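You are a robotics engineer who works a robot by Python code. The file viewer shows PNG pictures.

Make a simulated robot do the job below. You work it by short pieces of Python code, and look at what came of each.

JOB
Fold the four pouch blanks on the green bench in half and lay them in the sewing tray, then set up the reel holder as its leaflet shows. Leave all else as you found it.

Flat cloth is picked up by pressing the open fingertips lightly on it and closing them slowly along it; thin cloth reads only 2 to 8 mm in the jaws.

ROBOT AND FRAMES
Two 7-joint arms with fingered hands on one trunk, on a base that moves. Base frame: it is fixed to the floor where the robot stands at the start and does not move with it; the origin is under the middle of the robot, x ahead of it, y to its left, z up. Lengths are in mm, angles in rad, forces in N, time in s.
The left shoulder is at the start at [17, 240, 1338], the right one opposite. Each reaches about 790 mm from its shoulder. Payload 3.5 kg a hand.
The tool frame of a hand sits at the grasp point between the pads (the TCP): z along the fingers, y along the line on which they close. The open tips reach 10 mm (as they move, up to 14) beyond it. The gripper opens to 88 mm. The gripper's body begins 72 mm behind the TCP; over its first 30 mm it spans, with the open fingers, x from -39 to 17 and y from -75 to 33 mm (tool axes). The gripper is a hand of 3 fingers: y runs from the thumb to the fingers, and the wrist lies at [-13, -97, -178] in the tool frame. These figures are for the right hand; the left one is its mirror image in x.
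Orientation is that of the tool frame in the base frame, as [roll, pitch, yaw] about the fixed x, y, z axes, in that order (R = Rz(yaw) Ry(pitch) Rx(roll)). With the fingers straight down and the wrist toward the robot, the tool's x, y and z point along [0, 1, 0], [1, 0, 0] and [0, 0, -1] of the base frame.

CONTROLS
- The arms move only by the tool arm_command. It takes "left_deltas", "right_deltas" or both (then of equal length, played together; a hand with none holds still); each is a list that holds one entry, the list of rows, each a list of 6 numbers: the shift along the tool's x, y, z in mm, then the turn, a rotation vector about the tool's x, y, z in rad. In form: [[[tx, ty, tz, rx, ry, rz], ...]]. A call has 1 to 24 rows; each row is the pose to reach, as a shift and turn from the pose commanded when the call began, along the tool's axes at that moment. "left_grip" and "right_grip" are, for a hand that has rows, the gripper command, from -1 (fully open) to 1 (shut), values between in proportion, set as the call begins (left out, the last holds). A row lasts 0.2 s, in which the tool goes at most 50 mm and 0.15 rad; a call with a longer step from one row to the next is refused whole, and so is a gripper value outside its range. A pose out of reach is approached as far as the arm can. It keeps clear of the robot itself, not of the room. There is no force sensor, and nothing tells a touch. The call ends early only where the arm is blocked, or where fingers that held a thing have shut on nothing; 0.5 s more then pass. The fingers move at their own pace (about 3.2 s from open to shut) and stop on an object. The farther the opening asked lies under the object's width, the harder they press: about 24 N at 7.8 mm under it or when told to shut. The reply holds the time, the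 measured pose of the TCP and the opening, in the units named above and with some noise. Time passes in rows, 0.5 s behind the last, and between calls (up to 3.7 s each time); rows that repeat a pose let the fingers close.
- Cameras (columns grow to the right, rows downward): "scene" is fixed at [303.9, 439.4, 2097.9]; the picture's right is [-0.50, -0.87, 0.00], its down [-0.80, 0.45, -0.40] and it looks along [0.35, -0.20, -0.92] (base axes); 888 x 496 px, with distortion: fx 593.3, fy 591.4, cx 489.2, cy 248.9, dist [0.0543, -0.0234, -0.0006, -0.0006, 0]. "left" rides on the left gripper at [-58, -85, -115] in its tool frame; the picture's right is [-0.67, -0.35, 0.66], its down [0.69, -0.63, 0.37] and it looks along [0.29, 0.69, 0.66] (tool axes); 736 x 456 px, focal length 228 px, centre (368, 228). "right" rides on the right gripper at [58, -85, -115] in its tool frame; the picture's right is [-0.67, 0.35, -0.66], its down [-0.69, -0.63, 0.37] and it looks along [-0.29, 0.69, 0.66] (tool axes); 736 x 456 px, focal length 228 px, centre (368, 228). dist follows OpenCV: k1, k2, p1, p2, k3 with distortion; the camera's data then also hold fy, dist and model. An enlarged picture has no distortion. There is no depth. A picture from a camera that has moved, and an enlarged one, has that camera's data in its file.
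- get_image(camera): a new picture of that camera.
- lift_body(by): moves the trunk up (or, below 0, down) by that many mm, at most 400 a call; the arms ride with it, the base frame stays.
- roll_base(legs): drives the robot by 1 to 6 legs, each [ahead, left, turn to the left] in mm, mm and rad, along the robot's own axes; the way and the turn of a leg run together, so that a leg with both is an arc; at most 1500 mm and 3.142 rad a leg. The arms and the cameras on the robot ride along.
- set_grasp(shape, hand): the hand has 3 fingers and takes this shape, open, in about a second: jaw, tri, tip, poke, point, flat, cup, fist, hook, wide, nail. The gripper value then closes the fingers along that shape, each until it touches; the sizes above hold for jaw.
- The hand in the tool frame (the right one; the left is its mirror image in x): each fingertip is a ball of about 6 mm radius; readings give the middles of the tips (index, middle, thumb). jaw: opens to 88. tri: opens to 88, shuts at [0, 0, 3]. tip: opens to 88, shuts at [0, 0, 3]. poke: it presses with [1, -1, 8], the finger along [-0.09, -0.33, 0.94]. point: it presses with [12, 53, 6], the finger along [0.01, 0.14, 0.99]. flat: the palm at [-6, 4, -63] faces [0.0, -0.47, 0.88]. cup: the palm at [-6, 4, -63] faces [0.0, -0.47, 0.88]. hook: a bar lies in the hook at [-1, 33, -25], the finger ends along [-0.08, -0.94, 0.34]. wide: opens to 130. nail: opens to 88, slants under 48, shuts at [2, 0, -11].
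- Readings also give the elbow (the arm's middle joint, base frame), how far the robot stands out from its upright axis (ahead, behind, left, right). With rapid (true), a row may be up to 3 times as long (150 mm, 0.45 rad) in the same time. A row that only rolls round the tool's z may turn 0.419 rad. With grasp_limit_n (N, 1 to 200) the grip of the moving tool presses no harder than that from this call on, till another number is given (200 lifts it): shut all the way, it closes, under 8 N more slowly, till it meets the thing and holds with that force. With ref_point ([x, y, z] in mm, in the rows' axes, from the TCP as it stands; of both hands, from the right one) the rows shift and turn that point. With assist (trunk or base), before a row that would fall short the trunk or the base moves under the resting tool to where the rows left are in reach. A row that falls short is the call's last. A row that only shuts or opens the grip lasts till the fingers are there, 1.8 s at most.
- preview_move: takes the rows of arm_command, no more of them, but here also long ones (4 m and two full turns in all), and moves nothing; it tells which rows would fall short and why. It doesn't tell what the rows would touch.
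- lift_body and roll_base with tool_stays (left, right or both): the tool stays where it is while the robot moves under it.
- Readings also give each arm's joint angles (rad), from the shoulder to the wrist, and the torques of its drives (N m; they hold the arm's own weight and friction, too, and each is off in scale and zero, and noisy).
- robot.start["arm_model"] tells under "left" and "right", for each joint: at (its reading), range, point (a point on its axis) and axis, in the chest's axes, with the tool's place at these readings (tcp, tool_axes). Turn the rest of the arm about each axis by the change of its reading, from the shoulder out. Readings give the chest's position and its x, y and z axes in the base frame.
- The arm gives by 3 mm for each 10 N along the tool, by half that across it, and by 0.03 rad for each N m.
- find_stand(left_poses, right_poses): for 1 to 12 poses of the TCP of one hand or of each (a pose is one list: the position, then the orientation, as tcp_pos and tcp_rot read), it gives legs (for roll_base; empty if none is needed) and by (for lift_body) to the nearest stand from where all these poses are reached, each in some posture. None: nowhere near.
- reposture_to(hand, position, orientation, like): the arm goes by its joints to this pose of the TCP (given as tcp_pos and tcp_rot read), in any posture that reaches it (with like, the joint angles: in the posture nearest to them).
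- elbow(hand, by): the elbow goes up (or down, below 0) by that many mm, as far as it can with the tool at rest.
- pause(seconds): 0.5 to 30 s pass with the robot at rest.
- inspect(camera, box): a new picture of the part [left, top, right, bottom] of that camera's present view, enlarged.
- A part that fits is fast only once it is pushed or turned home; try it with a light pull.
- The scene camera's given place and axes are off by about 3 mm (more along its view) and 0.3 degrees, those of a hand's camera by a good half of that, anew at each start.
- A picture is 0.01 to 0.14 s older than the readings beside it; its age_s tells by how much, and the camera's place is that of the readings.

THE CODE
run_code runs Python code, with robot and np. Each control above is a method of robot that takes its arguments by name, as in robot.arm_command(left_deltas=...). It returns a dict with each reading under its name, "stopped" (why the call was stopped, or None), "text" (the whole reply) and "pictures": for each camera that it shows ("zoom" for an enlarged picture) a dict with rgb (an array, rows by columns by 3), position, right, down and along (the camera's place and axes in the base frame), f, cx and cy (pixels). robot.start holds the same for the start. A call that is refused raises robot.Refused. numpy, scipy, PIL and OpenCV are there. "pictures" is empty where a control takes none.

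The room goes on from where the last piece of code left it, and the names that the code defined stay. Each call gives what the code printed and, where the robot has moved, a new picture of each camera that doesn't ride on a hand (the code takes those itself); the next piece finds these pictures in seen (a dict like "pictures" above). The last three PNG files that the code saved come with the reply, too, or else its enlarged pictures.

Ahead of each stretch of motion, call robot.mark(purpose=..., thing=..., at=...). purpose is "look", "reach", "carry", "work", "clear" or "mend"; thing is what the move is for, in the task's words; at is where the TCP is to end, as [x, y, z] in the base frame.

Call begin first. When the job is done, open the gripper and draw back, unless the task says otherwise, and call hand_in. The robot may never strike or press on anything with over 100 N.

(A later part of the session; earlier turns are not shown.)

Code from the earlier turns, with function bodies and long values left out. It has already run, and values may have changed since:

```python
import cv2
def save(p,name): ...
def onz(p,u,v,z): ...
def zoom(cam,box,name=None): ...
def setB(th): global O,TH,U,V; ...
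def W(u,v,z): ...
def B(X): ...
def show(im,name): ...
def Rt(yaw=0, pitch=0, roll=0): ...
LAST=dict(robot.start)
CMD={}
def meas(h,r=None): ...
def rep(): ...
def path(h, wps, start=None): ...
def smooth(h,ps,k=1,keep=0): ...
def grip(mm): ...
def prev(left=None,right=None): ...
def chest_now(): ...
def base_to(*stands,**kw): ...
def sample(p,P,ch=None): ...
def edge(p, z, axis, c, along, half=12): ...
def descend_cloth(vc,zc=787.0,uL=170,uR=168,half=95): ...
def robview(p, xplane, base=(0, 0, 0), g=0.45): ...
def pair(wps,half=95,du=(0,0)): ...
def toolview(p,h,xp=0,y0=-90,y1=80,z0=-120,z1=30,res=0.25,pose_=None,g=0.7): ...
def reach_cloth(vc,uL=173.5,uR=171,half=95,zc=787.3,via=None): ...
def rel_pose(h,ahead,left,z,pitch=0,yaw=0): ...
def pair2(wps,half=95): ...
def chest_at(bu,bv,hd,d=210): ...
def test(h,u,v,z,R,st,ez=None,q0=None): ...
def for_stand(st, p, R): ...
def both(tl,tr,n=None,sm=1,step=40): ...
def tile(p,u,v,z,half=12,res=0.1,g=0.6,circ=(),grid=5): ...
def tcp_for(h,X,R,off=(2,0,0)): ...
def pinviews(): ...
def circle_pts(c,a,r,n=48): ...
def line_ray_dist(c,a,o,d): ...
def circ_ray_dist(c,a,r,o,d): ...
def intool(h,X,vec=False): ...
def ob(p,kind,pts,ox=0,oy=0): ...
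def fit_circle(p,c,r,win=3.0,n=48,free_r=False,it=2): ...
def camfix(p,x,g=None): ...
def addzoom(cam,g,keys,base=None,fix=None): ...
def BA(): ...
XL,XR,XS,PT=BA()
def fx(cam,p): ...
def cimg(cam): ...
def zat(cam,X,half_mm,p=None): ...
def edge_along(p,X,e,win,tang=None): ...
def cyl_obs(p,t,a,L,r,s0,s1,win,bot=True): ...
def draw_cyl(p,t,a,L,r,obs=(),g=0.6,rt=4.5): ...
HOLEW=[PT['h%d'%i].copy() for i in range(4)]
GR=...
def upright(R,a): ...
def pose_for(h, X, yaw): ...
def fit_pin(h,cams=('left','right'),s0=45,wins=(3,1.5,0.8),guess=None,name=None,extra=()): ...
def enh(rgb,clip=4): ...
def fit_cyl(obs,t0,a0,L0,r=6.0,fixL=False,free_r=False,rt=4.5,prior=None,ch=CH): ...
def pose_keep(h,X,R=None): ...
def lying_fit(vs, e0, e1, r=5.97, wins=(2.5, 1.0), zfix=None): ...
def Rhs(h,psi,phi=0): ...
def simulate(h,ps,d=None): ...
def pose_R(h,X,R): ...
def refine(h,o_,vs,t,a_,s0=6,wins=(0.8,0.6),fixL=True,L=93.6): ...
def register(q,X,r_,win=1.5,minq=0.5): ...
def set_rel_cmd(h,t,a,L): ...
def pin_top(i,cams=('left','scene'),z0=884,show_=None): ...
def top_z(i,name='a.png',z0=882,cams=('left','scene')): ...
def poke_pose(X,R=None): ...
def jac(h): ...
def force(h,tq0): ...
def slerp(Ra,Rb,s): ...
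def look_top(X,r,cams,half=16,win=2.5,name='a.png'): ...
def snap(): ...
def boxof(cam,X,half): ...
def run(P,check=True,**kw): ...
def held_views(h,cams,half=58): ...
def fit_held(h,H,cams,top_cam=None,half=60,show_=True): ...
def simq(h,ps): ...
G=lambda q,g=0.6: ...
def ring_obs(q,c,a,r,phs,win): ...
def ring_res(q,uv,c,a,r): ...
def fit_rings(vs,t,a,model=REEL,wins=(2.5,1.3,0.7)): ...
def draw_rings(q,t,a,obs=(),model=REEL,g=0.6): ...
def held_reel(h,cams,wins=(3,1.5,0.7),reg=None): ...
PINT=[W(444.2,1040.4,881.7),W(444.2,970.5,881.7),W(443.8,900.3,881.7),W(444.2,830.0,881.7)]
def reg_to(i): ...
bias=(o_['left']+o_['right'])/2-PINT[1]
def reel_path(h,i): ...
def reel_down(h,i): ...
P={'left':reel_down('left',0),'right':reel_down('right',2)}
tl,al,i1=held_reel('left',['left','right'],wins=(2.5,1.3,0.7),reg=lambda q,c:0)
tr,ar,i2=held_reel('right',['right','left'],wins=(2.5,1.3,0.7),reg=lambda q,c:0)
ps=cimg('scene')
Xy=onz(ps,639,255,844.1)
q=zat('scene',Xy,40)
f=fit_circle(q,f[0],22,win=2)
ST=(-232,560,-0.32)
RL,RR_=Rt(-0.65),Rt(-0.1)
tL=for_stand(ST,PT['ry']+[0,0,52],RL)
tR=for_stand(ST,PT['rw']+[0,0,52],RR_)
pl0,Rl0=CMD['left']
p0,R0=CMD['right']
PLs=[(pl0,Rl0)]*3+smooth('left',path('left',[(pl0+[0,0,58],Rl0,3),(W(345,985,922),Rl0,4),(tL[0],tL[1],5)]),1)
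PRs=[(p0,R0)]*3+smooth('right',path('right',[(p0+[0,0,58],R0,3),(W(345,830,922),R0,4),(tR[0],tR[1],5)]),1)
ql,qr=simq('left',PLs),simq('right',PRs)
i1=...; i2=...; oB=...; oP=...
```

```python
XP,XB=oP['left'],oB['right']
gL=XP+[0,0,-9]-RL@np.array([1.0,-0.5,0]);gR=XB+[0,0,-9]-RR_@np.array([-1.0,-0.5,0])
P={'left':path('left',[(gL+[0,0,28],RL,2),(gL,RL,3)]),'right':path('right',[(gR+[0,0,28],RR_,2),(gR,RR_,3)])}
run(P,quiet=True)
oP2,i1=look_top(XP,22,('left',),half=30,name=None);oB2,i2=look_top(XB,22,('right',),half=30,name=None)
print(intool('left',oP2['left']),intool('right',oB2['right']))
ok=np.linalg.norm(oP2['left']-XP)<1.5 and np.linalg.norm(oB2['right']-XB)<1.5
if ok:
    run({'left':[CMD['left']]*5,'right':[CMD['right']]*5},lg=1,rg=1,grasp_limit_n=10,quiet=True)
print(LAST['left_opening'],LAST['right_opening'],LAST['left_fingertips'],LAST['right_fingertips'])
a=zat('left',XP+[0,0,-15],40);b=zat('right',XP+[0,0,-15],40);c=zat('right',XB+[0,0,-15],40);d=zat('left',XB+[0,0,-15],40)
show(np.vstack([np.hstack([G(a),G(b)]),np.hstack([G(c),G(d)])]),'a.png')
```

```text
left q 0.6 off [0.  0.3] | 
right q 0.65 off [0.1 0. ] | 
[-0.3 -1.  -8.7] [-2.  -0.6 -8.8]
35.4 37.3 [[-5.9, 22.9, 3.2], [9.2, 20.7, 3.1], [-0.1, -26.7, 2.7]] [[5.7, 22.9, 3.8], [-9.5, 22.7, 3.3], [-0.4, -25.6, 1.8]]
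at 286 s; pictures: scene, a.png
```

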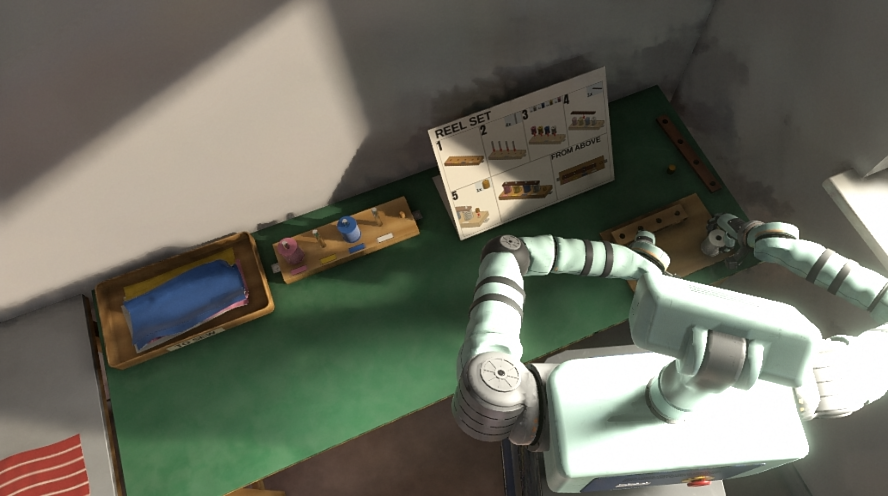

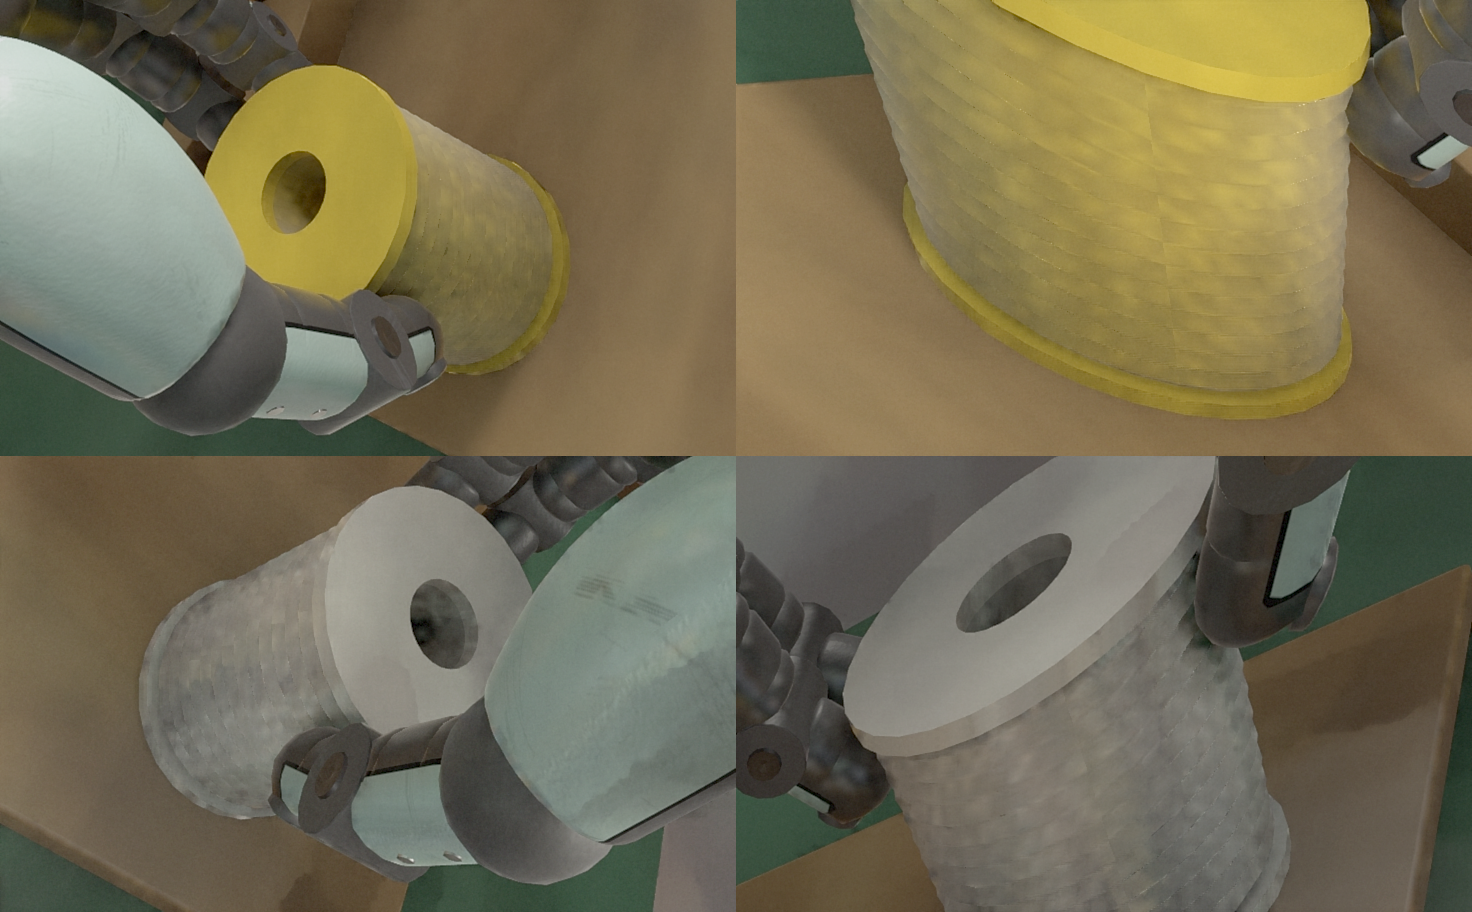

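```python
SH=(-198,905,0.0)
robot.mark(purpose='carry',thing='yellow and white reels',at=[float(x) for x in HOLEW[1]+[0,0,135]])
P={h:path(h,[(CMD[h][0]+[0,0,20],CMD[h][1],1),(CMD[h][0]+[0,0,100]+U*25,CMD[h][1],3)]) for h in('left','right')}
run(P,quiet=True);print(LAST['left_opening'],LAST['right_opening'],LAST['stopped'])
if not LAST['stopped'] and min(LAST['left_opening'],LAST['right_opening'])>30:
    base_to(SH)
GR['left']=dict(t=np.array([0.5,-2.0,-8.5]),a=np.array([0,0,1.]),L=56.)
GR['right']=dict(t=np.array([-2.0,-0.5,-8.5]),a=np.array([0,0,1.]),L=56.)
_,_,i1=held_reel('left',['left','right']);_,_,i2=held_reel('right',['right','left'])
show(np.vstack([i1,i2]),'a.png')
for i in range(4): top_z(i,name=None,cams=('scene','right'));print()
```

```text
35.2 36.8 None
left B [232.8 770.6 935.2] err [0. 0. 0.] rot err [0. 0. 0.] open 35.4 elbow [ 147. 1102. 1143.] q [1.38, 0.23, -1.38, 1.65, 1.14, -1.65, 1.93]
right B [257.7 585.6 935.5] err [0. 0. 0.] rot err [0. 0. 0.] open 36.8 elbow [ -59.  378. 1159.] q [0.52, 1.36, -0.66, 2.08, 1.18, -1.08, 1.0]
t 289.7 base [-193.6  898. ] -0.005 chest [-200.   898.  1214.5] bow 0.076 out [510.0, 260.0, 300.0, 590.0] travel [-290.0, 164.0] stopped None
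left top [231.  769.8 943.7] tilt [-2.  9.] bottom [230.9 770.3 887.7] res 0.11 tool [-1.4 -1.4 -8.5] [   8.   -8. 1000.]
right top [257.8 583.5 944.3] tilt [-5. 12.] bottom [257.6 584.1 888.3] res 0.12 tool [-2.1 -0.3 -8.8] [  15.   -2. 1000.]
scene q 1.0 [1.1 0.1] Traceback (most recent call last):
  File "code147", line 11, in <module>
    for i in range(4): top_z(i,name=None,cams=('scene','right'));print()
                       ~~~~~^^^^^^^^^^^^^^^^^^^^^^^^^^^^^^^^^^^^
  File "code99", line 5, in top_z
    q=zat(c,X,16);best=None;d=X-q['position'];d=d/-d[2]
  File "code80", line 8, in zat
    return fx(cam,zoom(cam,[max(0,x0),max(0,y0),min(Wd,x1),min(H,y1)]))
                  ~~~~^^^^^^^^^^^^^^^^^^^^^^^^^^^^^^^^^^^^^^^^^^^^^^^^
  File "code4", line 30, in zoom
    p=robot.inspect(camera=cam,box=[int(x) for x in box])['pictures']['zoom']
      ~~~~~~~~~~~~~^^^^^^^^^^^^^^^^^^^^^^^^^^^^^^^^^^^^^^
Refused: -106 is not a number from 0 to 456
at 290 s; pictures: scene, a.png
```

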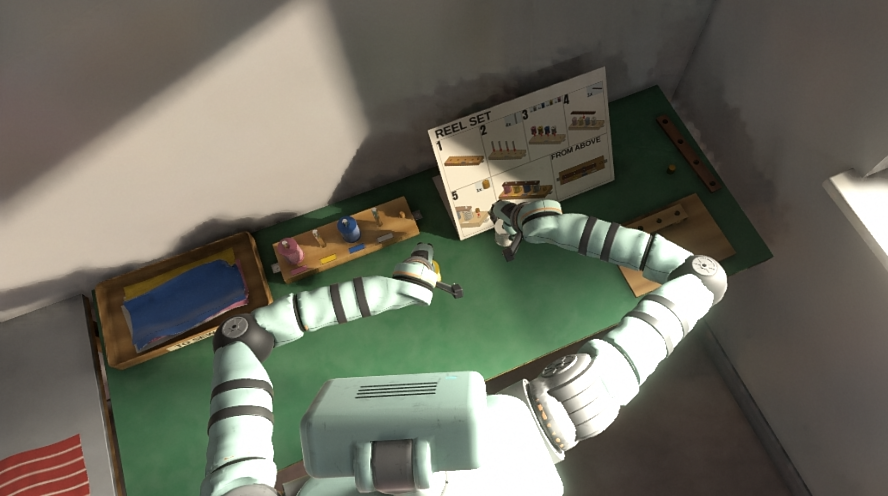

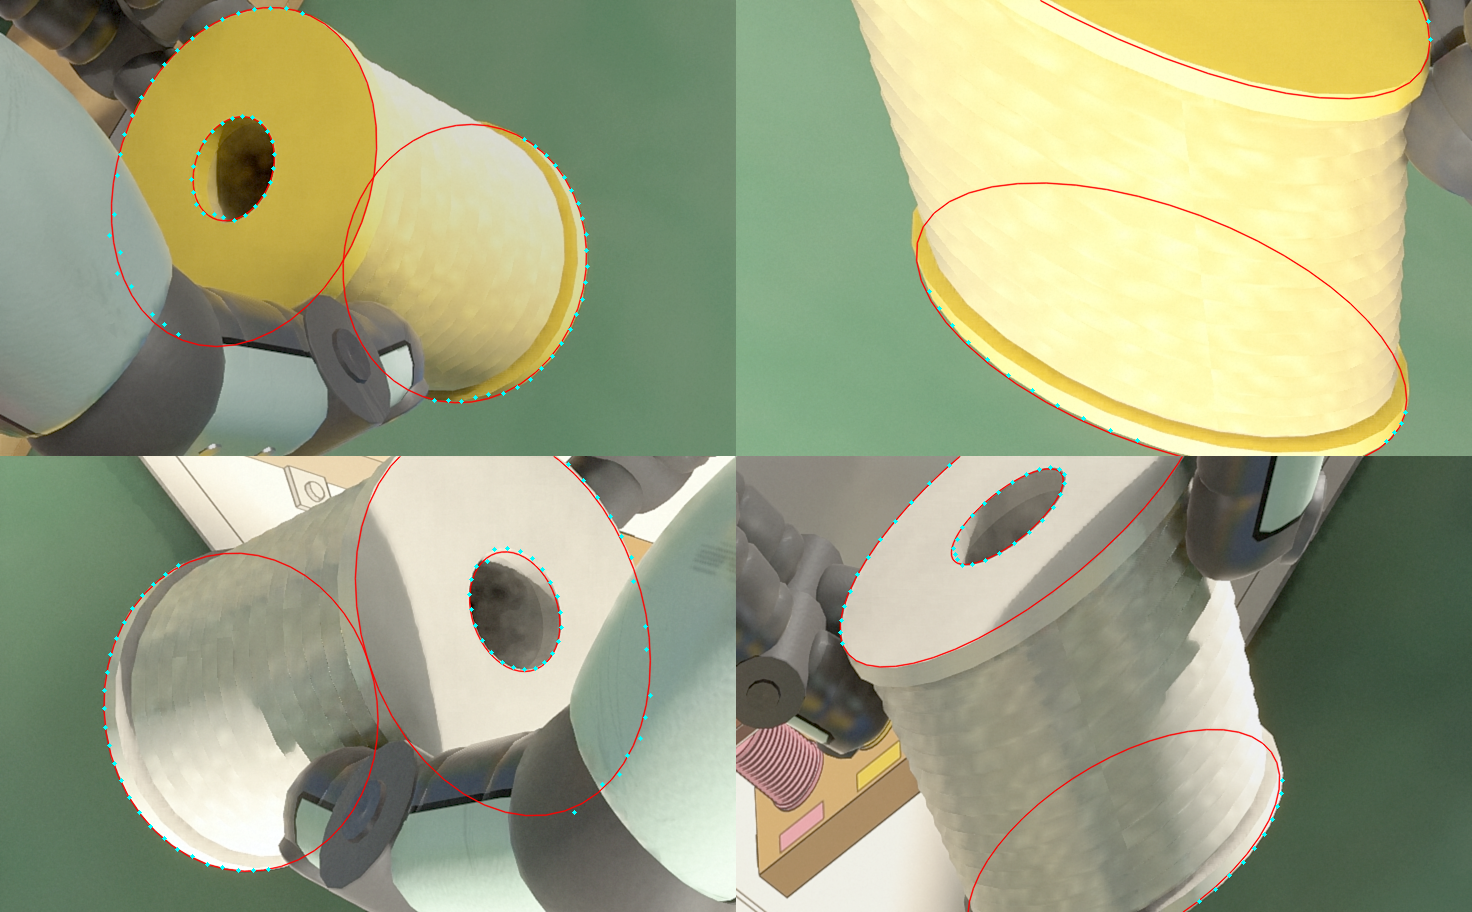

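```python
for i in range(4):
    o_,_=look_top(PINT[i],4.5,('scene',),name=None)
pl_,Rl_=pose_for('left',PINT[1]+[0,0,13],-0.45);pr_,Rr_=pose_for('right',PINT[3]+[0,0,13],0.35)
robot.mark(purpose='carry',thing='yellow reel to pin 2, white reel to pin 4',at=[float(x) for x in pl_])
P=both([(W(305,895,950),Rl_,4),(pl_+[0,0,6]-U*15-V*8,Rl_,5),(pl_,Rl_,2)],[(W(305,730,950),Rr_,4),(pr_+[0,0,6]-U*15-V*10,Rr_,5),(pr_,Rr_,2)],sm=2)
print([int(np.linalg.norm(a+Ra@[-58,-85,-115]-b-Rb@[58,-85,-115])) for (a,Ra),(b,Rb) in zip(P['left'],P['right'])])
run(P)
NO=lambda q,c:0
tl,al,i1=held_reel('left',['left','right'],wins=(1.5,0.7),reg=NO);tr,ar,i2=held_reel('right',['right','left'],wins=(1.5,0.7),reg=NO)
show(np.vstack([i1,i2]),'a.png');save(cimg('left'),'b.png')
o_,_=look_top(PINT[2],4.5,('left','right','scene'),name='c.png')
```

```text
scene q 1.0 off [0.1 0.1] | 
scene q 1.0 off [-0.1  0.1] | 
scene q 1.0 off [-0.1  0.1] | 
scene q 1.0 off [-0.   0.1] | 
[122, 122, 122, 121, 118, 114, 109, 105, 101, 99, 98]
left B [446.4 971.8 942.1] err [ 0.3  0.8 -0.1] rot err [-1.  0.  2.] open 35.4 elbow [ 144. 1212. 1163.] q [1.32, 0.6, -1.23, 1.16, 1.37, -0.98, 0.75]
right B [444.  832.7 941.7] err [ 0.1  0.7 -0.2] rot err [-3. -3. -2.] open 36.8 elbow [ 132.  606. 1115.] q [1.17, 0.46, -0.9, 1.16, 1.13, -1.25, 0.85]
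t 292.4 base [-193.6  897.9] -0.005 chest [-198.7  899.2 1215.2] bow 0.076 out [700.0, 260.0, 380.0, 370.0] travel [-290.0, 164.0] stopped None
left top [444.2 971.4 951.2] tilt [ 4. -3.] bottom [444.5 971.2 895.2] res 0.16 tool [-1.4 -1.7 -9.1] [   8.   -3. 1000.]
right top [443.8 831.3 950.5] tilt [10. -5.] bottom [444.4 831.  894.5] res 0.18 tool [-1.5 -0.6 -8.8] [  10.    4. 1000.]
left q 0.92 off [-1.1 -0.2] | right q 1.0 off [-0.3 -0.2] | scene q 1.0 off [-0.1  0.1] |
at 292 s; pictures: scene, a.png, b.png, c.png
```

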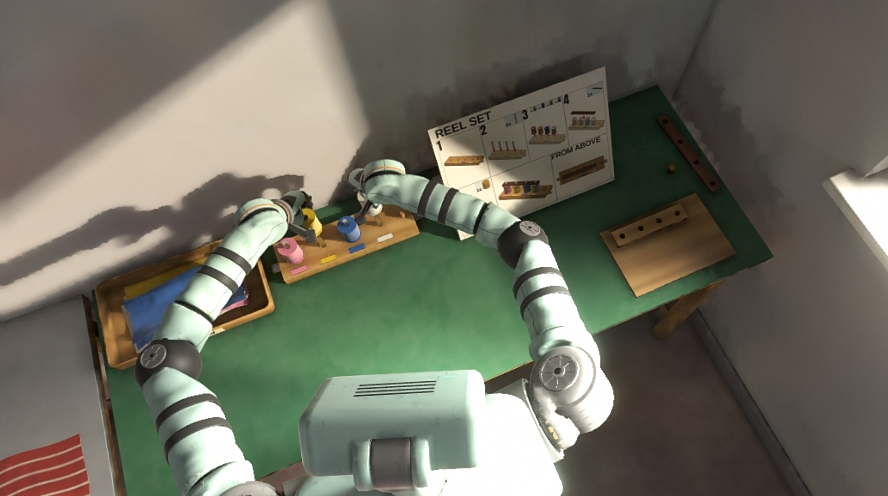

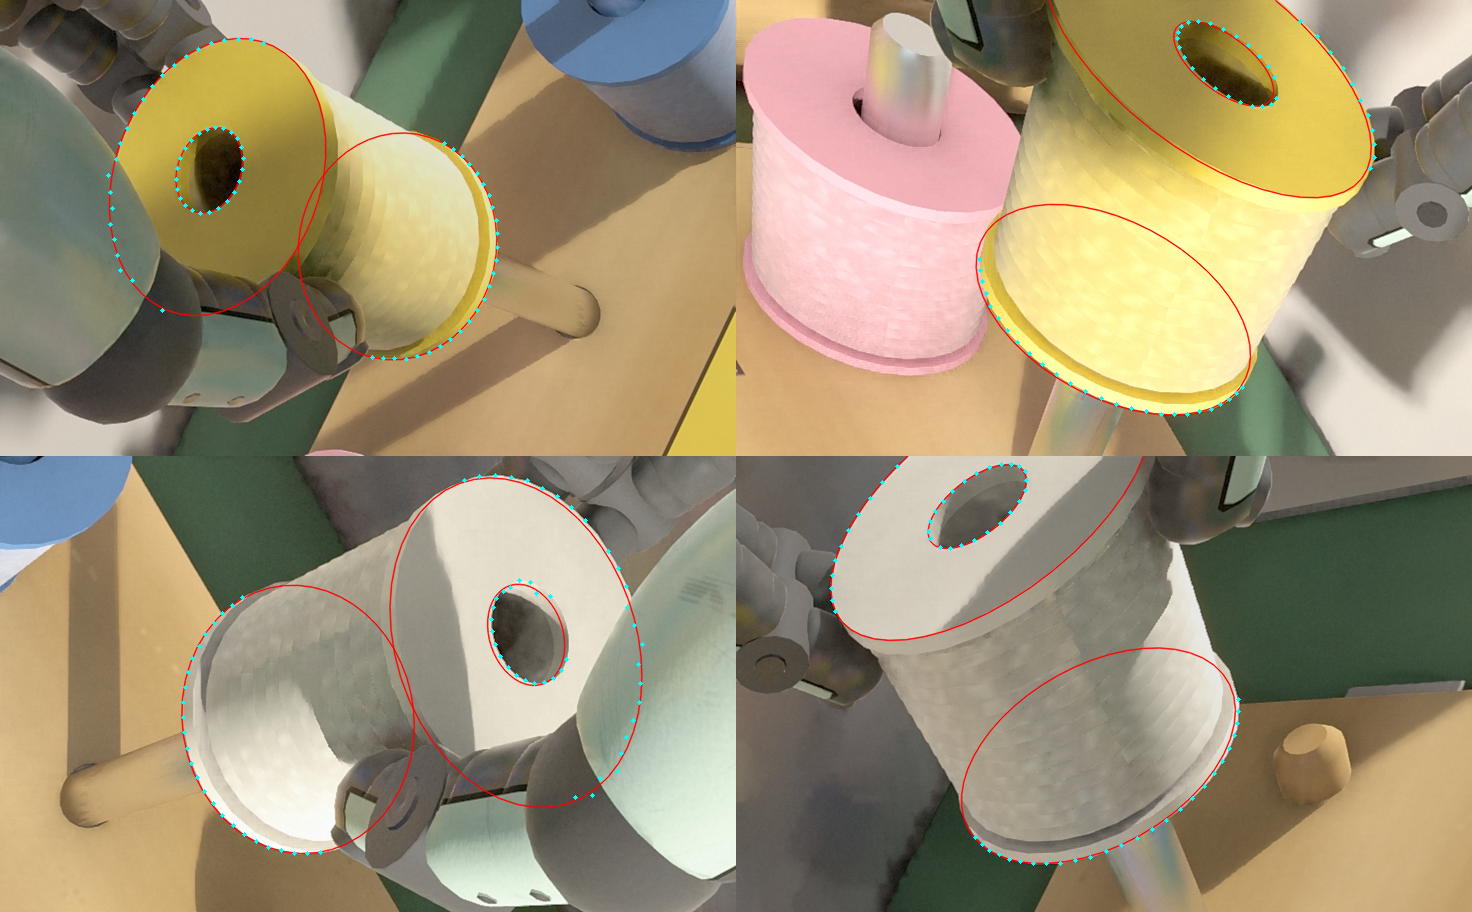

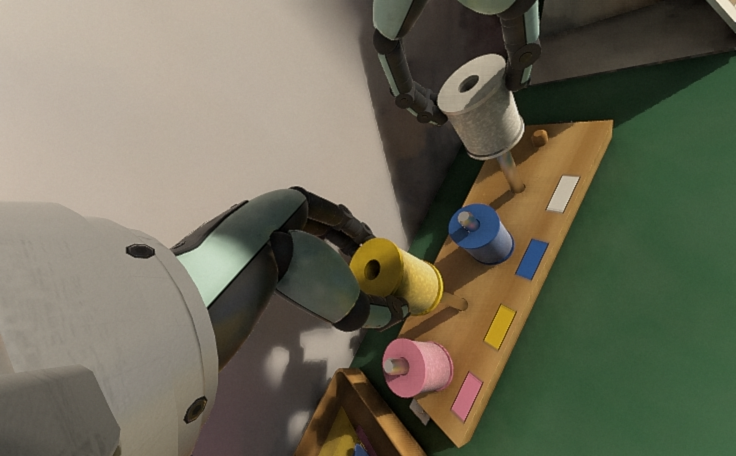

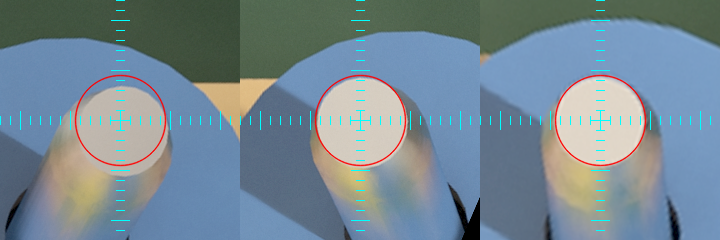

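```python
bias=(o_['left']+o_['right'])/2-o_['scene']
set_rel_cmd('left',tl-bias,al,56.);set_rel_cmd('right',tr-bias,ar,56.)
run({'left':reel_path('left',1),'right':reel_path('right',3)},quiet=True)
tl,al,i1=held_reel('left',['left','right'],wins=(2.5,1.3,0.7),reg=NO);tr,ar,i2=held_reel('right',['right','left'],wins=(2.5,1.3,0.7),reg=NO)
if not LAST['stopped'] and max(tl[2],tr[2])<927.5 and min(-al[2],-ar[2])>0.995:
    set_rel_cmd('left',tl-bias,al,56.);set_rel_cmd('right',tr-bias,ar,56.)
    P={'left':reel_down('left',1),'right':reel_down('right',3)}
    robot.mark(purpose='carry',thing='reels down on their pins',at=[float(x) for x in P['left'][-1][0]])
    run(P)
    tl,al,i1=held_reel('left',['left','right'],wins=(2.5,1.3,0.7),reg=NO);tr,ar,i2=held_reel('right',['right','left'],wins=(2.5,1.3,0.7),reg=NO)
show(np.vstack([i1,i2]),'a.png')
```

```text
left top [443.9 970.4 925. ] tilt [ 2. -7.] bottom [444. 970. 869.] res 0.11 tool [-1.1 -1.4 -8.9] [   3.   -4. 1000.]
right top [444.6 829.1 926. ] tilt [-8. -2.] bottom [444.1 829.  870. ] res 0.13 tool [-1.9 -0.2 -8.8] [  13.   -5. 1000.]
left B [445.2 969.8 853.3] err [0.8 0.3 0. ] rot err [-1.  0.  2.] open 35.0 elbow [ 136. 1182. 1116.] q [1.21, 0.46, -1.25, 0.94, 1.26, -0.81, 0.63]
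right B [441.9 831.8 852.9] err [-0.   0.6  0.3] rot err [-3. -5.  0.] open 36.8 elbow [ 118.  625. 1079.] q [1.07, 0.37, -0.94, 0.98, 0.99, -1.01, 0.74]
t 296.6 base [-193.6  897.9] -0.005 chest [-199.   899.4 1215.2] bow 0.076 out [690.0, 260.0, 350.0, 350.0] travel [-290.0, 164.0] stopped None
left top [443.9 969.9 862.2] tilt [-7. -3.] bottom [443.4 969.7 806.2] res 0.16 tool [-0.5 -1.3 -8.9] [  -4.   -4. 1000.]
right top [441.8 830.3 862.1] tilt [ 7. -5.] bottom [442.2 830.1 806.1] res 0.19 tool [-1.4 -0.5 -9.2] [   5.   -2. 1000.]
at 297 s; pictures: scene, a.png
```

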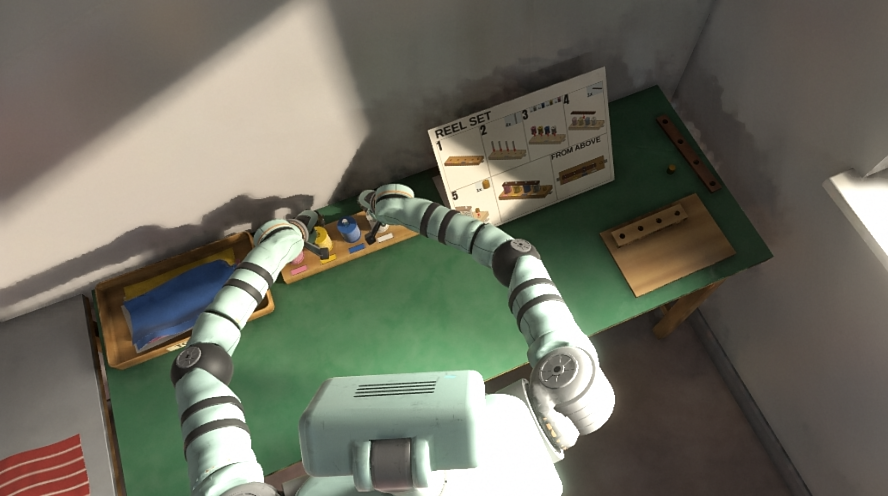

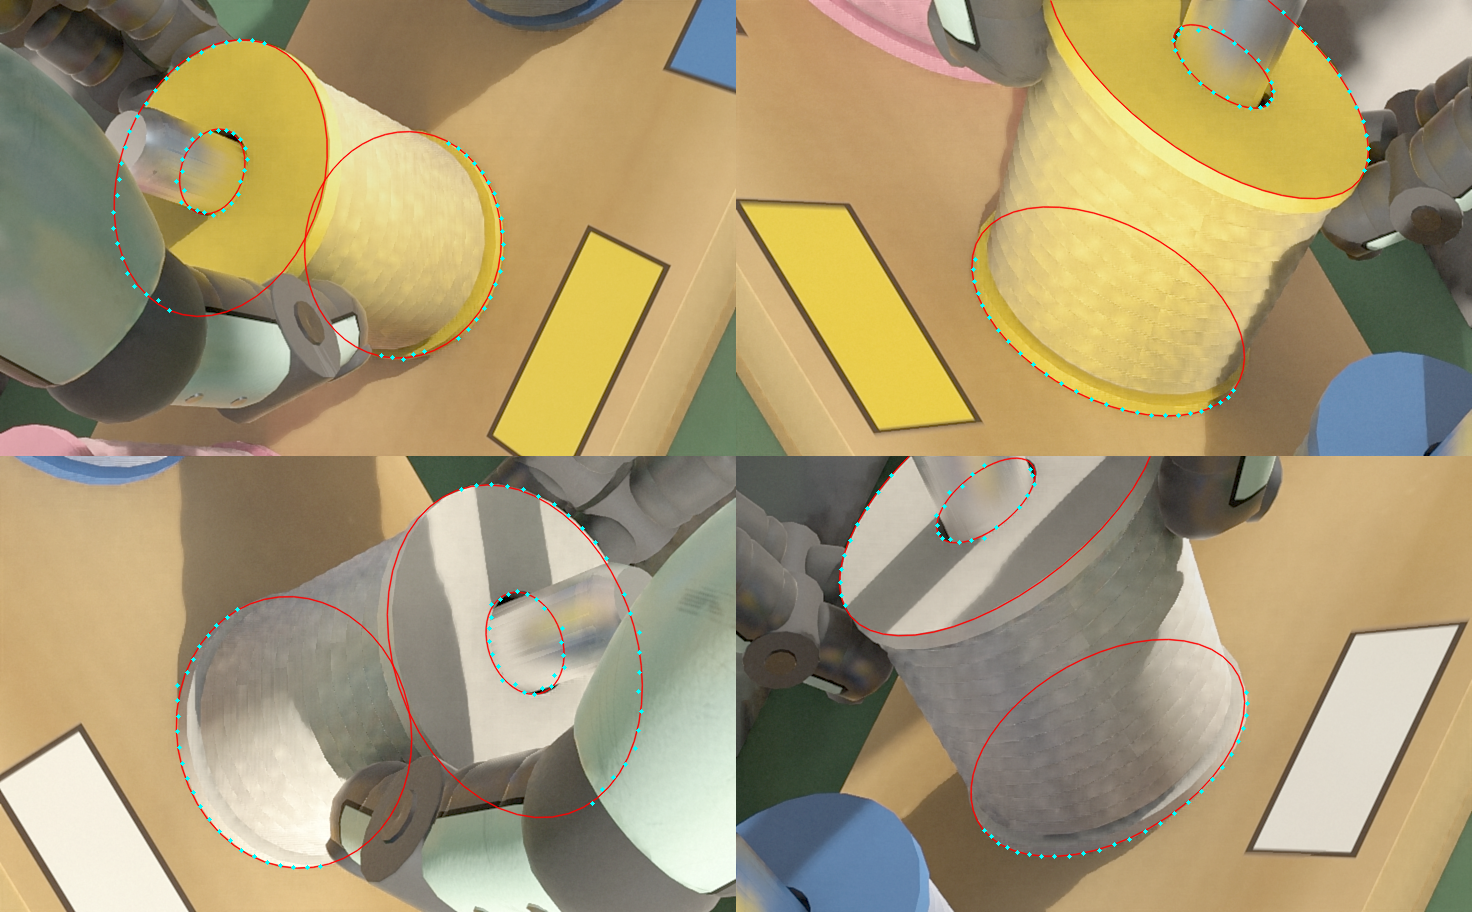

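```python
ims=[]
for k in('b0','b1','b2','b3'):
    o_,im=look_top(PT[k],7.3,('scene',),name=None);ims.append(im)
o_,im=look_top(PT['cap'],8,('scene',),name=None);ims.append(im)
show(np.hstack([cv2.resize(i,(240,240)) for i in ims]),'a.png')
BC=(PT['b0']+PT['b1']+PT['b2']+PT['b3'])/4;d=B(PT['b3'])-B(PT['b0']);BY=np.arctan2(d[1],d[0])-np.pi/2;print(B(BC),BY)
S1=(-197,600,0.0)
RL=Rt(-0.3)
tR=for_stand(S1,W(255,130,890),Rt(-1.1))
tL=(W(370,1085,945),RL)
pl0,Rl0=CMD['left'];p0,R0=CMD['right']
PLs=[(pl0,Rl0)]*3+smooth('left',path('left',[(pl0+[0,0,58],Rl0,3),(tL[0],tL[1],6)]),1)
PRs=[(p0,R0)]*3+smooth('right',path('right',[(p0+[0,0,58],R0,3),(W(300,740,920),Rt(-0.15),5),(tR[0],tR[1],9)]),1)
for (b,Rb) in PRs: print(B(b).round(),'cam',B(b+Rb@[58,-85,-115]).round(),'knuckle',B(b+Rb@[10,62,-50]).round(),'tip',B(b+Rb@[5,45,0]).round())
simulate('right',PRs)
qr=simq('right',PRs)
for z in(850,790): test('right',*B(BC)[:2],z,Rt(BY),(*S1,120),q0=qr)
q0=np.array(LAST['right_joint angles'])
test('right',443,935,872,Rt(0),(-197,900,0.05,120),q0=q0)
test('right',304,102,797,Rt(-0.7),(-197,760,0.15,120),q0=q0);test('right',443,772,820,Rt(0.15),(-197,760,0.15,120),q0=q0)
prev(PLs+[PLs[-1]]*(len(PRs)-len(PLs)),PRs);None
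```

```text
scene q 1.0 off [-0.3  0.1] | 
scene q 0.94 off [-0.3  0.1] | 
scene q 0.98 off [-0.2  0. ] | 
scene q 0.98 off [-0.2  0.1] | 
scene q 1.0 off [-0.1 -0.1] | 
[332.8  35.2 790.2] -1.5040714269749114
[442. 831. 853.] cam [342. 857. 967.] knuckle [496. 862. 903.] tip [482. 851. 853.]
[442. 831. 853.] cam [342. 857. 967.] knuckle [496. 862. 903.] tip [482. 851. 853.]
[442. 831. 853.] cam [342. 857. 967.] knuckle [496. 862. 903.] tip [482. 851. 853.]
[442. 831. 872.] cam [342. 857. 986.] knuckle [496. 862. 922.] tip [482. 851. 872.]
[442. 831. 891.] cam [ 342.  857. 1006.] knuckle [496. 862. 941.] tip [482. 851. 891.]
[435. 827. 906.] cam [ 335.  855. 1021.] knuckle [490. 856. 956.] tip [476. 846. 906.]
[414. 813. 913.] cam [ 316.  849. 1027.] knuckle [471. 838. 963.] tip [456. 829. 913.]
[385. 795. 914.] cam [ 292.  840. 1029.] knuckle [445. 814. 964.] tip [429. 806. 914.]
[357. 776. 916.] cam [ 269.  830. 1031.] knuckle [418. 790. 966.] tip [401. 784. 916.]
[328. 758. 918.] cam [ 246.  821. 1033.] knuckle [391. 765. 968.] tip [374. 761. 918.]
[306. 736. 919.] cam [ 231.  806. 1034.] knuckle [369. 736. 969.] tip [351. 734. 919.]
[295. 705. 917.] cam [ 228.  783. 1032.] knuckle [358. 699. 967.] tip [340. 699. 917.]
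[290. 670. 913.] cam [ 231.  754. 1028.] knuckle [352. 658. 963.] tip [334. 659. 913.]
[285. 635. 910.] cam [ 236.  725. 1025.] knuckle [345. 616. 960.] tip [328. 619. 910.]
[280. 600. 907.] cam [ 241.  695. 1022.] knuckle [338. 575. 957.] tip [321. 580. 907.]
[276. 565. 903.] cam [ 246.  664. 1018.] knuckle [330. 534. 953.] tip [314. 541. 903.]
[271. 530. 900.] cam [ 252.  632. 1015.] knuckle [322. 494. 950.] tip [306. 502. 900.]
[266. 495. 897.] cam [ 258.  598. 1012.] knuckle [313. 453. 947.] tip [298. 464. 897.]
[261. 461. 893.] cam [ 264.  563. 1008.] knuckle [303. 414. 943.] tip [290. 425. 893.]
[256. 426. 890.] cam [ 270.  528. 1005.] knuckle [293. 375. 940.] tip [281. 388. 890.]
err 0.0 [1.08, 0.37, -0.94, 0.96, 1.0, -1.0, 0.72] [ 121.  627. 1078.]
err 0.0 [1.09, 0.39, -0.93, 1.02, 1.03, -1.06, 0.75] [ 123.  620. 1085.]
err 0.0 [1.04, 0.52, -0.89, 1.33, 1.03, -1.31, 1.05] [ 114.  579. 1087.]
err 0.0 [0.84, 0.7, -0.84, 1.82, 1.0, -1.73, 1.62] [  68.  516. 1062.]
err 0.0 [0.67, 0.86, -0.74, 2.0, 1.04, -1.92, 1.93] [  21.  466. 1061.]
err 0.0 [0.53, 1.02, -0.63, 1.98, 1.07, -1.92, 2.1] [ -22.  425. 1077.]
err 0.0 [0.42, 1.15, -0.52, 1.85, 1.1, -1.87, 2.2] [ -54.  400. 1097.]
err 0.0 [0.39, 1.17, -0.5, 1.78, 1.11, -1.84, 2.23] [ -61.  395. 1103.]
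right (np.float64(332.8282006360584), np.float64(35.16195954444179), 850) (-197, 600, 0.0, 120) err 0.0 q [0.75, 0.91, -0.59, 0.93, 0.97, -1.67, 2.12] elbow [  34.  159. 1087.]
right (np.float64(332.8282006360584), np.float64(35.16195954444179), 790) (-197, 600, 0.0, 120) err 0.0 q [0.79, 0.79, -0.68, 0.66, 0.86, -1.42, 2.03] elbow [  52.  189. 1071.]
right (443, 935, 872) (-197, 900, 0.05, 120) err 0.0 q [1.21, 0.11, -0.94, 0.74, 0.79, -1.24, 1.33] elbow [ 135.  733. 1097.]
right (304, 102, 797) (-197, 760, 0.15, 120) err 0.0 q [0.33, 1.23, -0.64, 0.82, 1.31, -0.58, 0.8] elbow [  -4.  271. 1109.]
right (443, 772, 820) (-197, 760, 0.15, 120) err 0.0 q [1.03, 0.3, -0.92, 0.91, 0.75, -1.11, 1.19] elbow [ 145.  552. 1060.]
every row is in reach
left fingertips at the last pose, as now bent (base frame): [[957.0, 611.0, 942.0], [961.0, 624.0, 941.0], [913.0, 636.0, 942.0]]
right fingertips at the last pose, as now bent (base frame): [[764.0, -38.0, 887.0], [751.0, -43.0, 887.0], [743.0, 6.0, 888.0]]
at 297 s; pictures: scene, a.png
```

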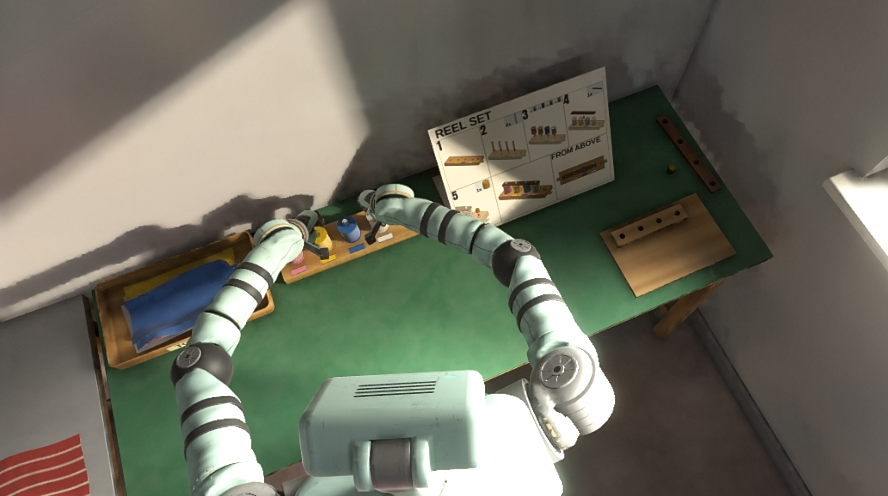

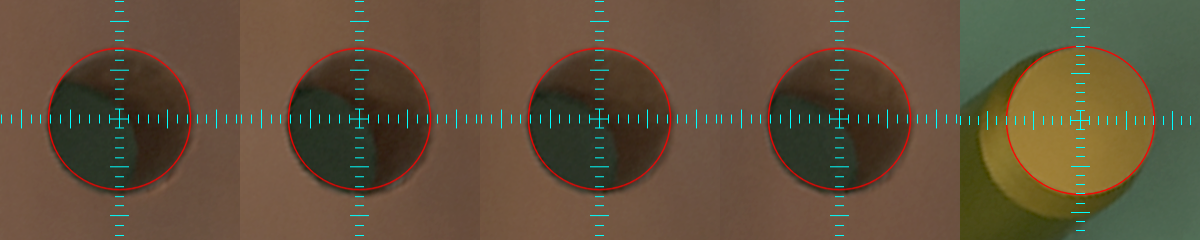

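```python
S1=(-197,575,0.0)
tR=for_stand(S1,W(255,125,890),Rt(-1.1));tL=(W(350,1115,945),RL)
PLs=[(pl0,Rl0)]*3+smooth('left',path('left',[(pl0+[0,0,58],Rl0,3),(tL[0],tL[1],6)]),1)
PRs=[(p0,R0)]*3+smooth('right',path('right',[(p0+[0,0,58],R0,3),(W(285,745,920),Rt(-0.15),5),(tR[0],tR[1],8)]),1)
robot.mark(purpose='clear',thing='yellow and white reels',at=[float(x) for x in tR[0]])
run({'left':PLs,'right':PRs},lg=grip(56),rg=grip(54),quiet=True)
if not LAST['stopped']:
    robot.mark(purpose='reach',thing='bar',at=[float(x) for x in BC])
    base_to(S1)
save(cimg('right'),'b.png');save(cimg('left'),'c.png')
z1=zoom('scene',[260,185,430,295]);show(G(z1,0.7),'a.png')
```

```text
left B [346.  783.1 945.1] err [0. 0. 0.] rot err [0. 0. 0.] open 57.5 elbow [  57. 1025. 1185.] q [1.13, 1.13, -1.21, 1.78, 1.24, -1.01, 1.07]
right B [253.4 113.5 889.6] err [0. 0. 0.] rot err [0. 0. 0.] open 52.9 elbow [ -57.   64. 1103.] q [0.44, 1.17, -0.56, 1.83, 1.15, -1.91, 2.32]
t 305.1 base [-199.9  565.8] -0.001 chest [-203.6  565.4 1213.6] bow 0.076 out [600.0, 260.0, 520.0, 580.0] travel [-289.0, 165.0] stopped None
at 305 s; pictures: scene, b.png, c.png, a.png
```

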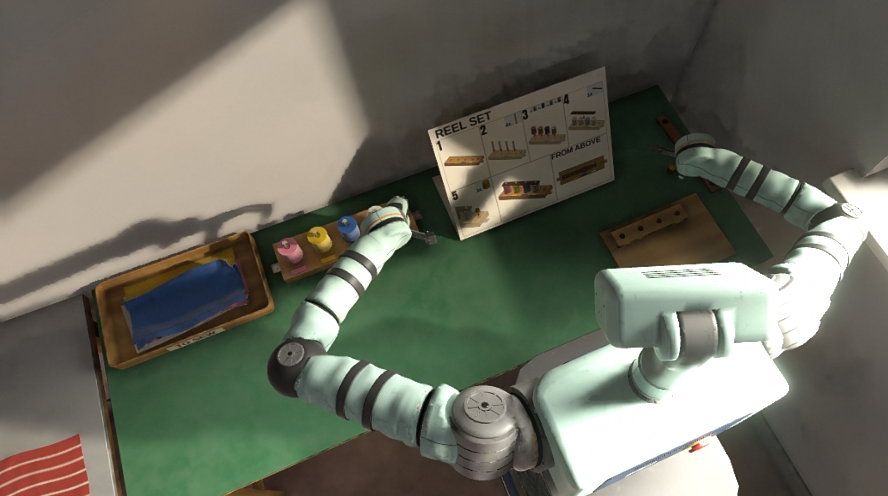

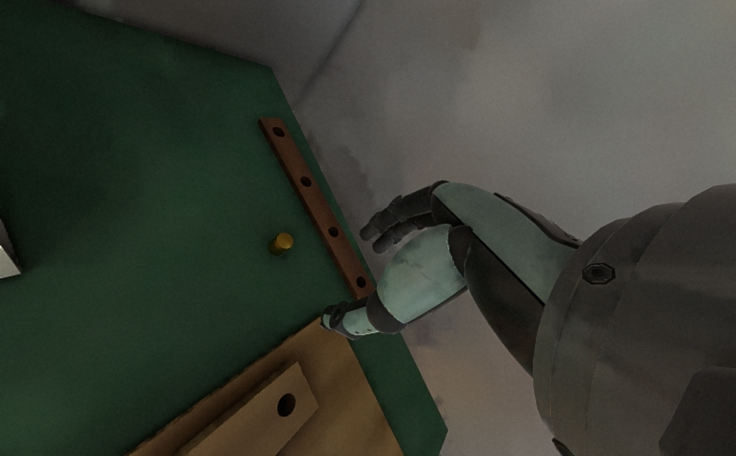

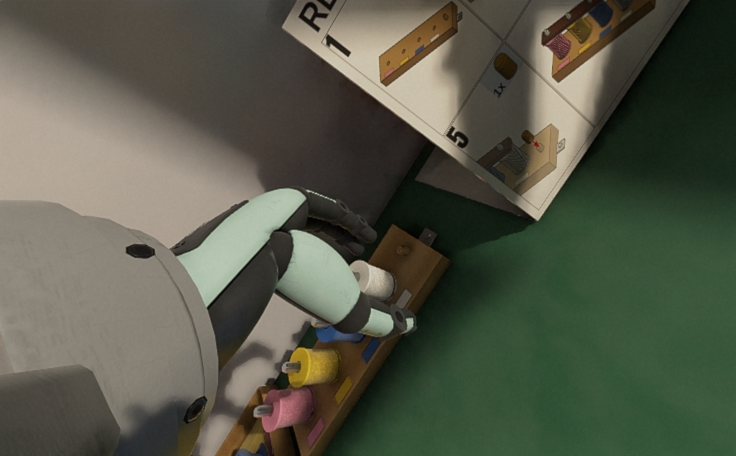

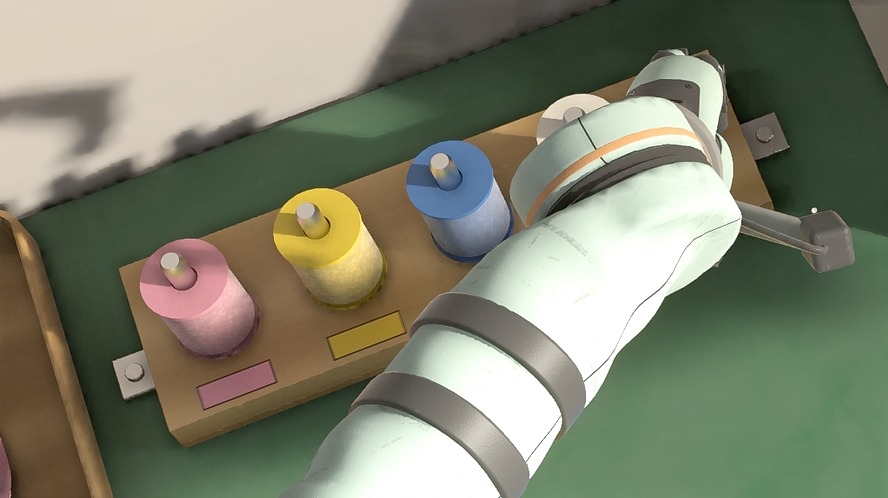

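```python
RB=Rt(BY)
gB=BC.copy();gB[2]=790.3;gB=gB-RB@np.array([-1.0,-0.5,0])
P={'right':smooth('right',path('right',[(gB+[0,0,50]+V*8-U*8,RB,4),(gB+[0,0,26],RB,2)]),1)}
run(P)
ims=[];HB=[]
for k in('b0','b1','b2','b3'):
    o_,im=look_top(PT[k],7.3,('right','scene'),name=None);ims.append(im[:240,:240]);HB.append(o_)
show(np.hstack(ims),'a.png');save(cimg('right'),'b.png')
print(LAST['right_fingertips'])
```

```text
left B [346.1 784.7 944.8] err [ 0.1  1.5 -0.3] rot err [0. 0. 0.] open 57.5 elbow [  56. 1025. 1185.] q [1.13, 1.14, -1.21, 1.78, 1.24, -1.01, 1.07]
right B [334.2  35.6 816.9] err [0.3 0.9 0.6] rot err [2. 2. 6.] open 52.9 elbow [  35.  140. 1072.] q [0.75, 0.85, -0.65, 0.93, 0.95, -1.66, 2.2]
t 306.8 base [-199.8  565.9] -0.001 chest [-202.9  567.1 1213.6] bow 0.077 out [600.0, 260.0, 530.0, 590.0] travel [-289.0, 165.0] stopped None
right q 0.77 off [-1.2 -0.3] | scene q 1.0 off [-0.3  0. ] | 
right q 0.44 off [1.6 1.1] | scene q 0.83 off [-0.4 -0. ] | 
right q 0.96 off [-1.2 -0.3] | scene q 0.52 off [-1.6  0.1] | 
right q 1.0 off [-1.2 -0.3] | scene q 0.4 off [-1.1  0.2] | 
[[5.1, 32.8, 2.9], [-10.2, 33.1, 2.9], [-1.3, -34.3, 2.7]]
at 307 s; pictures: scene, a.png, b.png
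```

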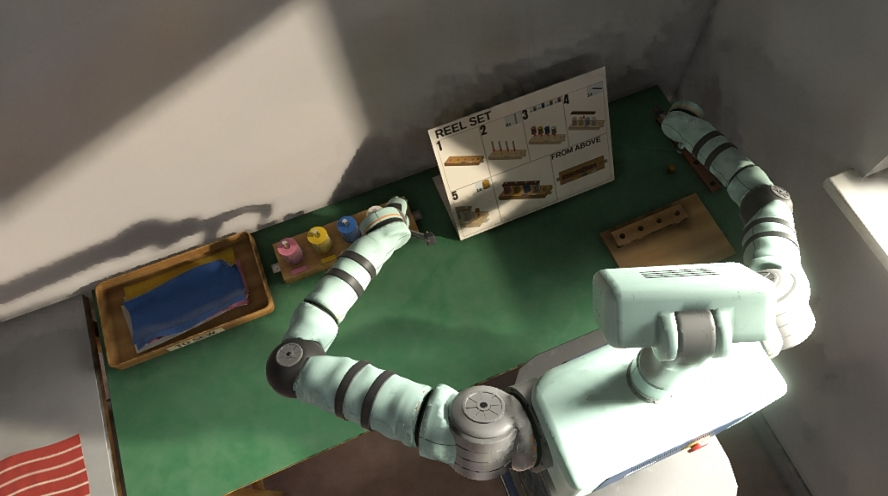

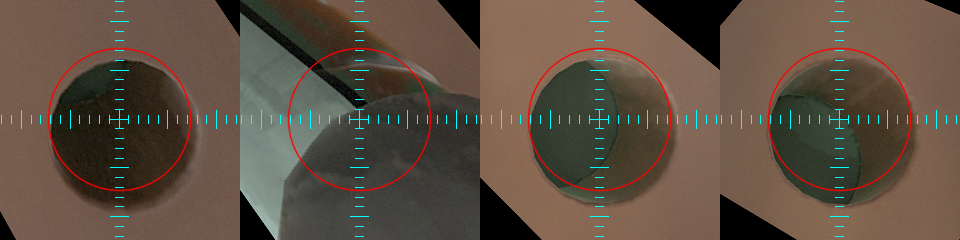

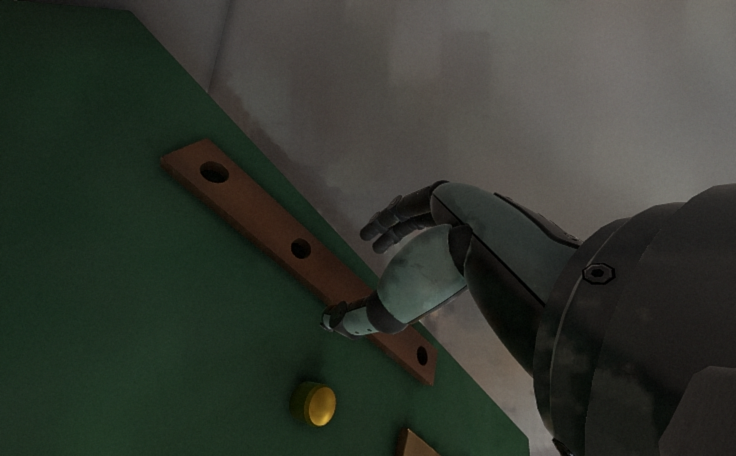

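```python
gB2=gB+U*-1.3+V*-0.8
run({'right':path('right',[(gB2+[0,0,8],RB,2),(gB2,RB,2)])},quiet=True);print(B(meas('right')[0]))
run({'right':[CMD['right']]*5},rg=1,grasp_limit_n=14,quiet=True)
print(B(meas('right')[0]),LAST['right_opening'],LAST['right_fingertips'])
q=zat('right',BC,35);show(G(q,0.5),'a.png')
```

```text
[332.   34.4 791. ]
[332.1  34.3 791.1] 24.2 [[4.0, 17.3, 3.1], [-8.6, 18.1, 3.3], [0.6, -20.0, 1.2]]
at 311 s; pictures: scene, a.png
```

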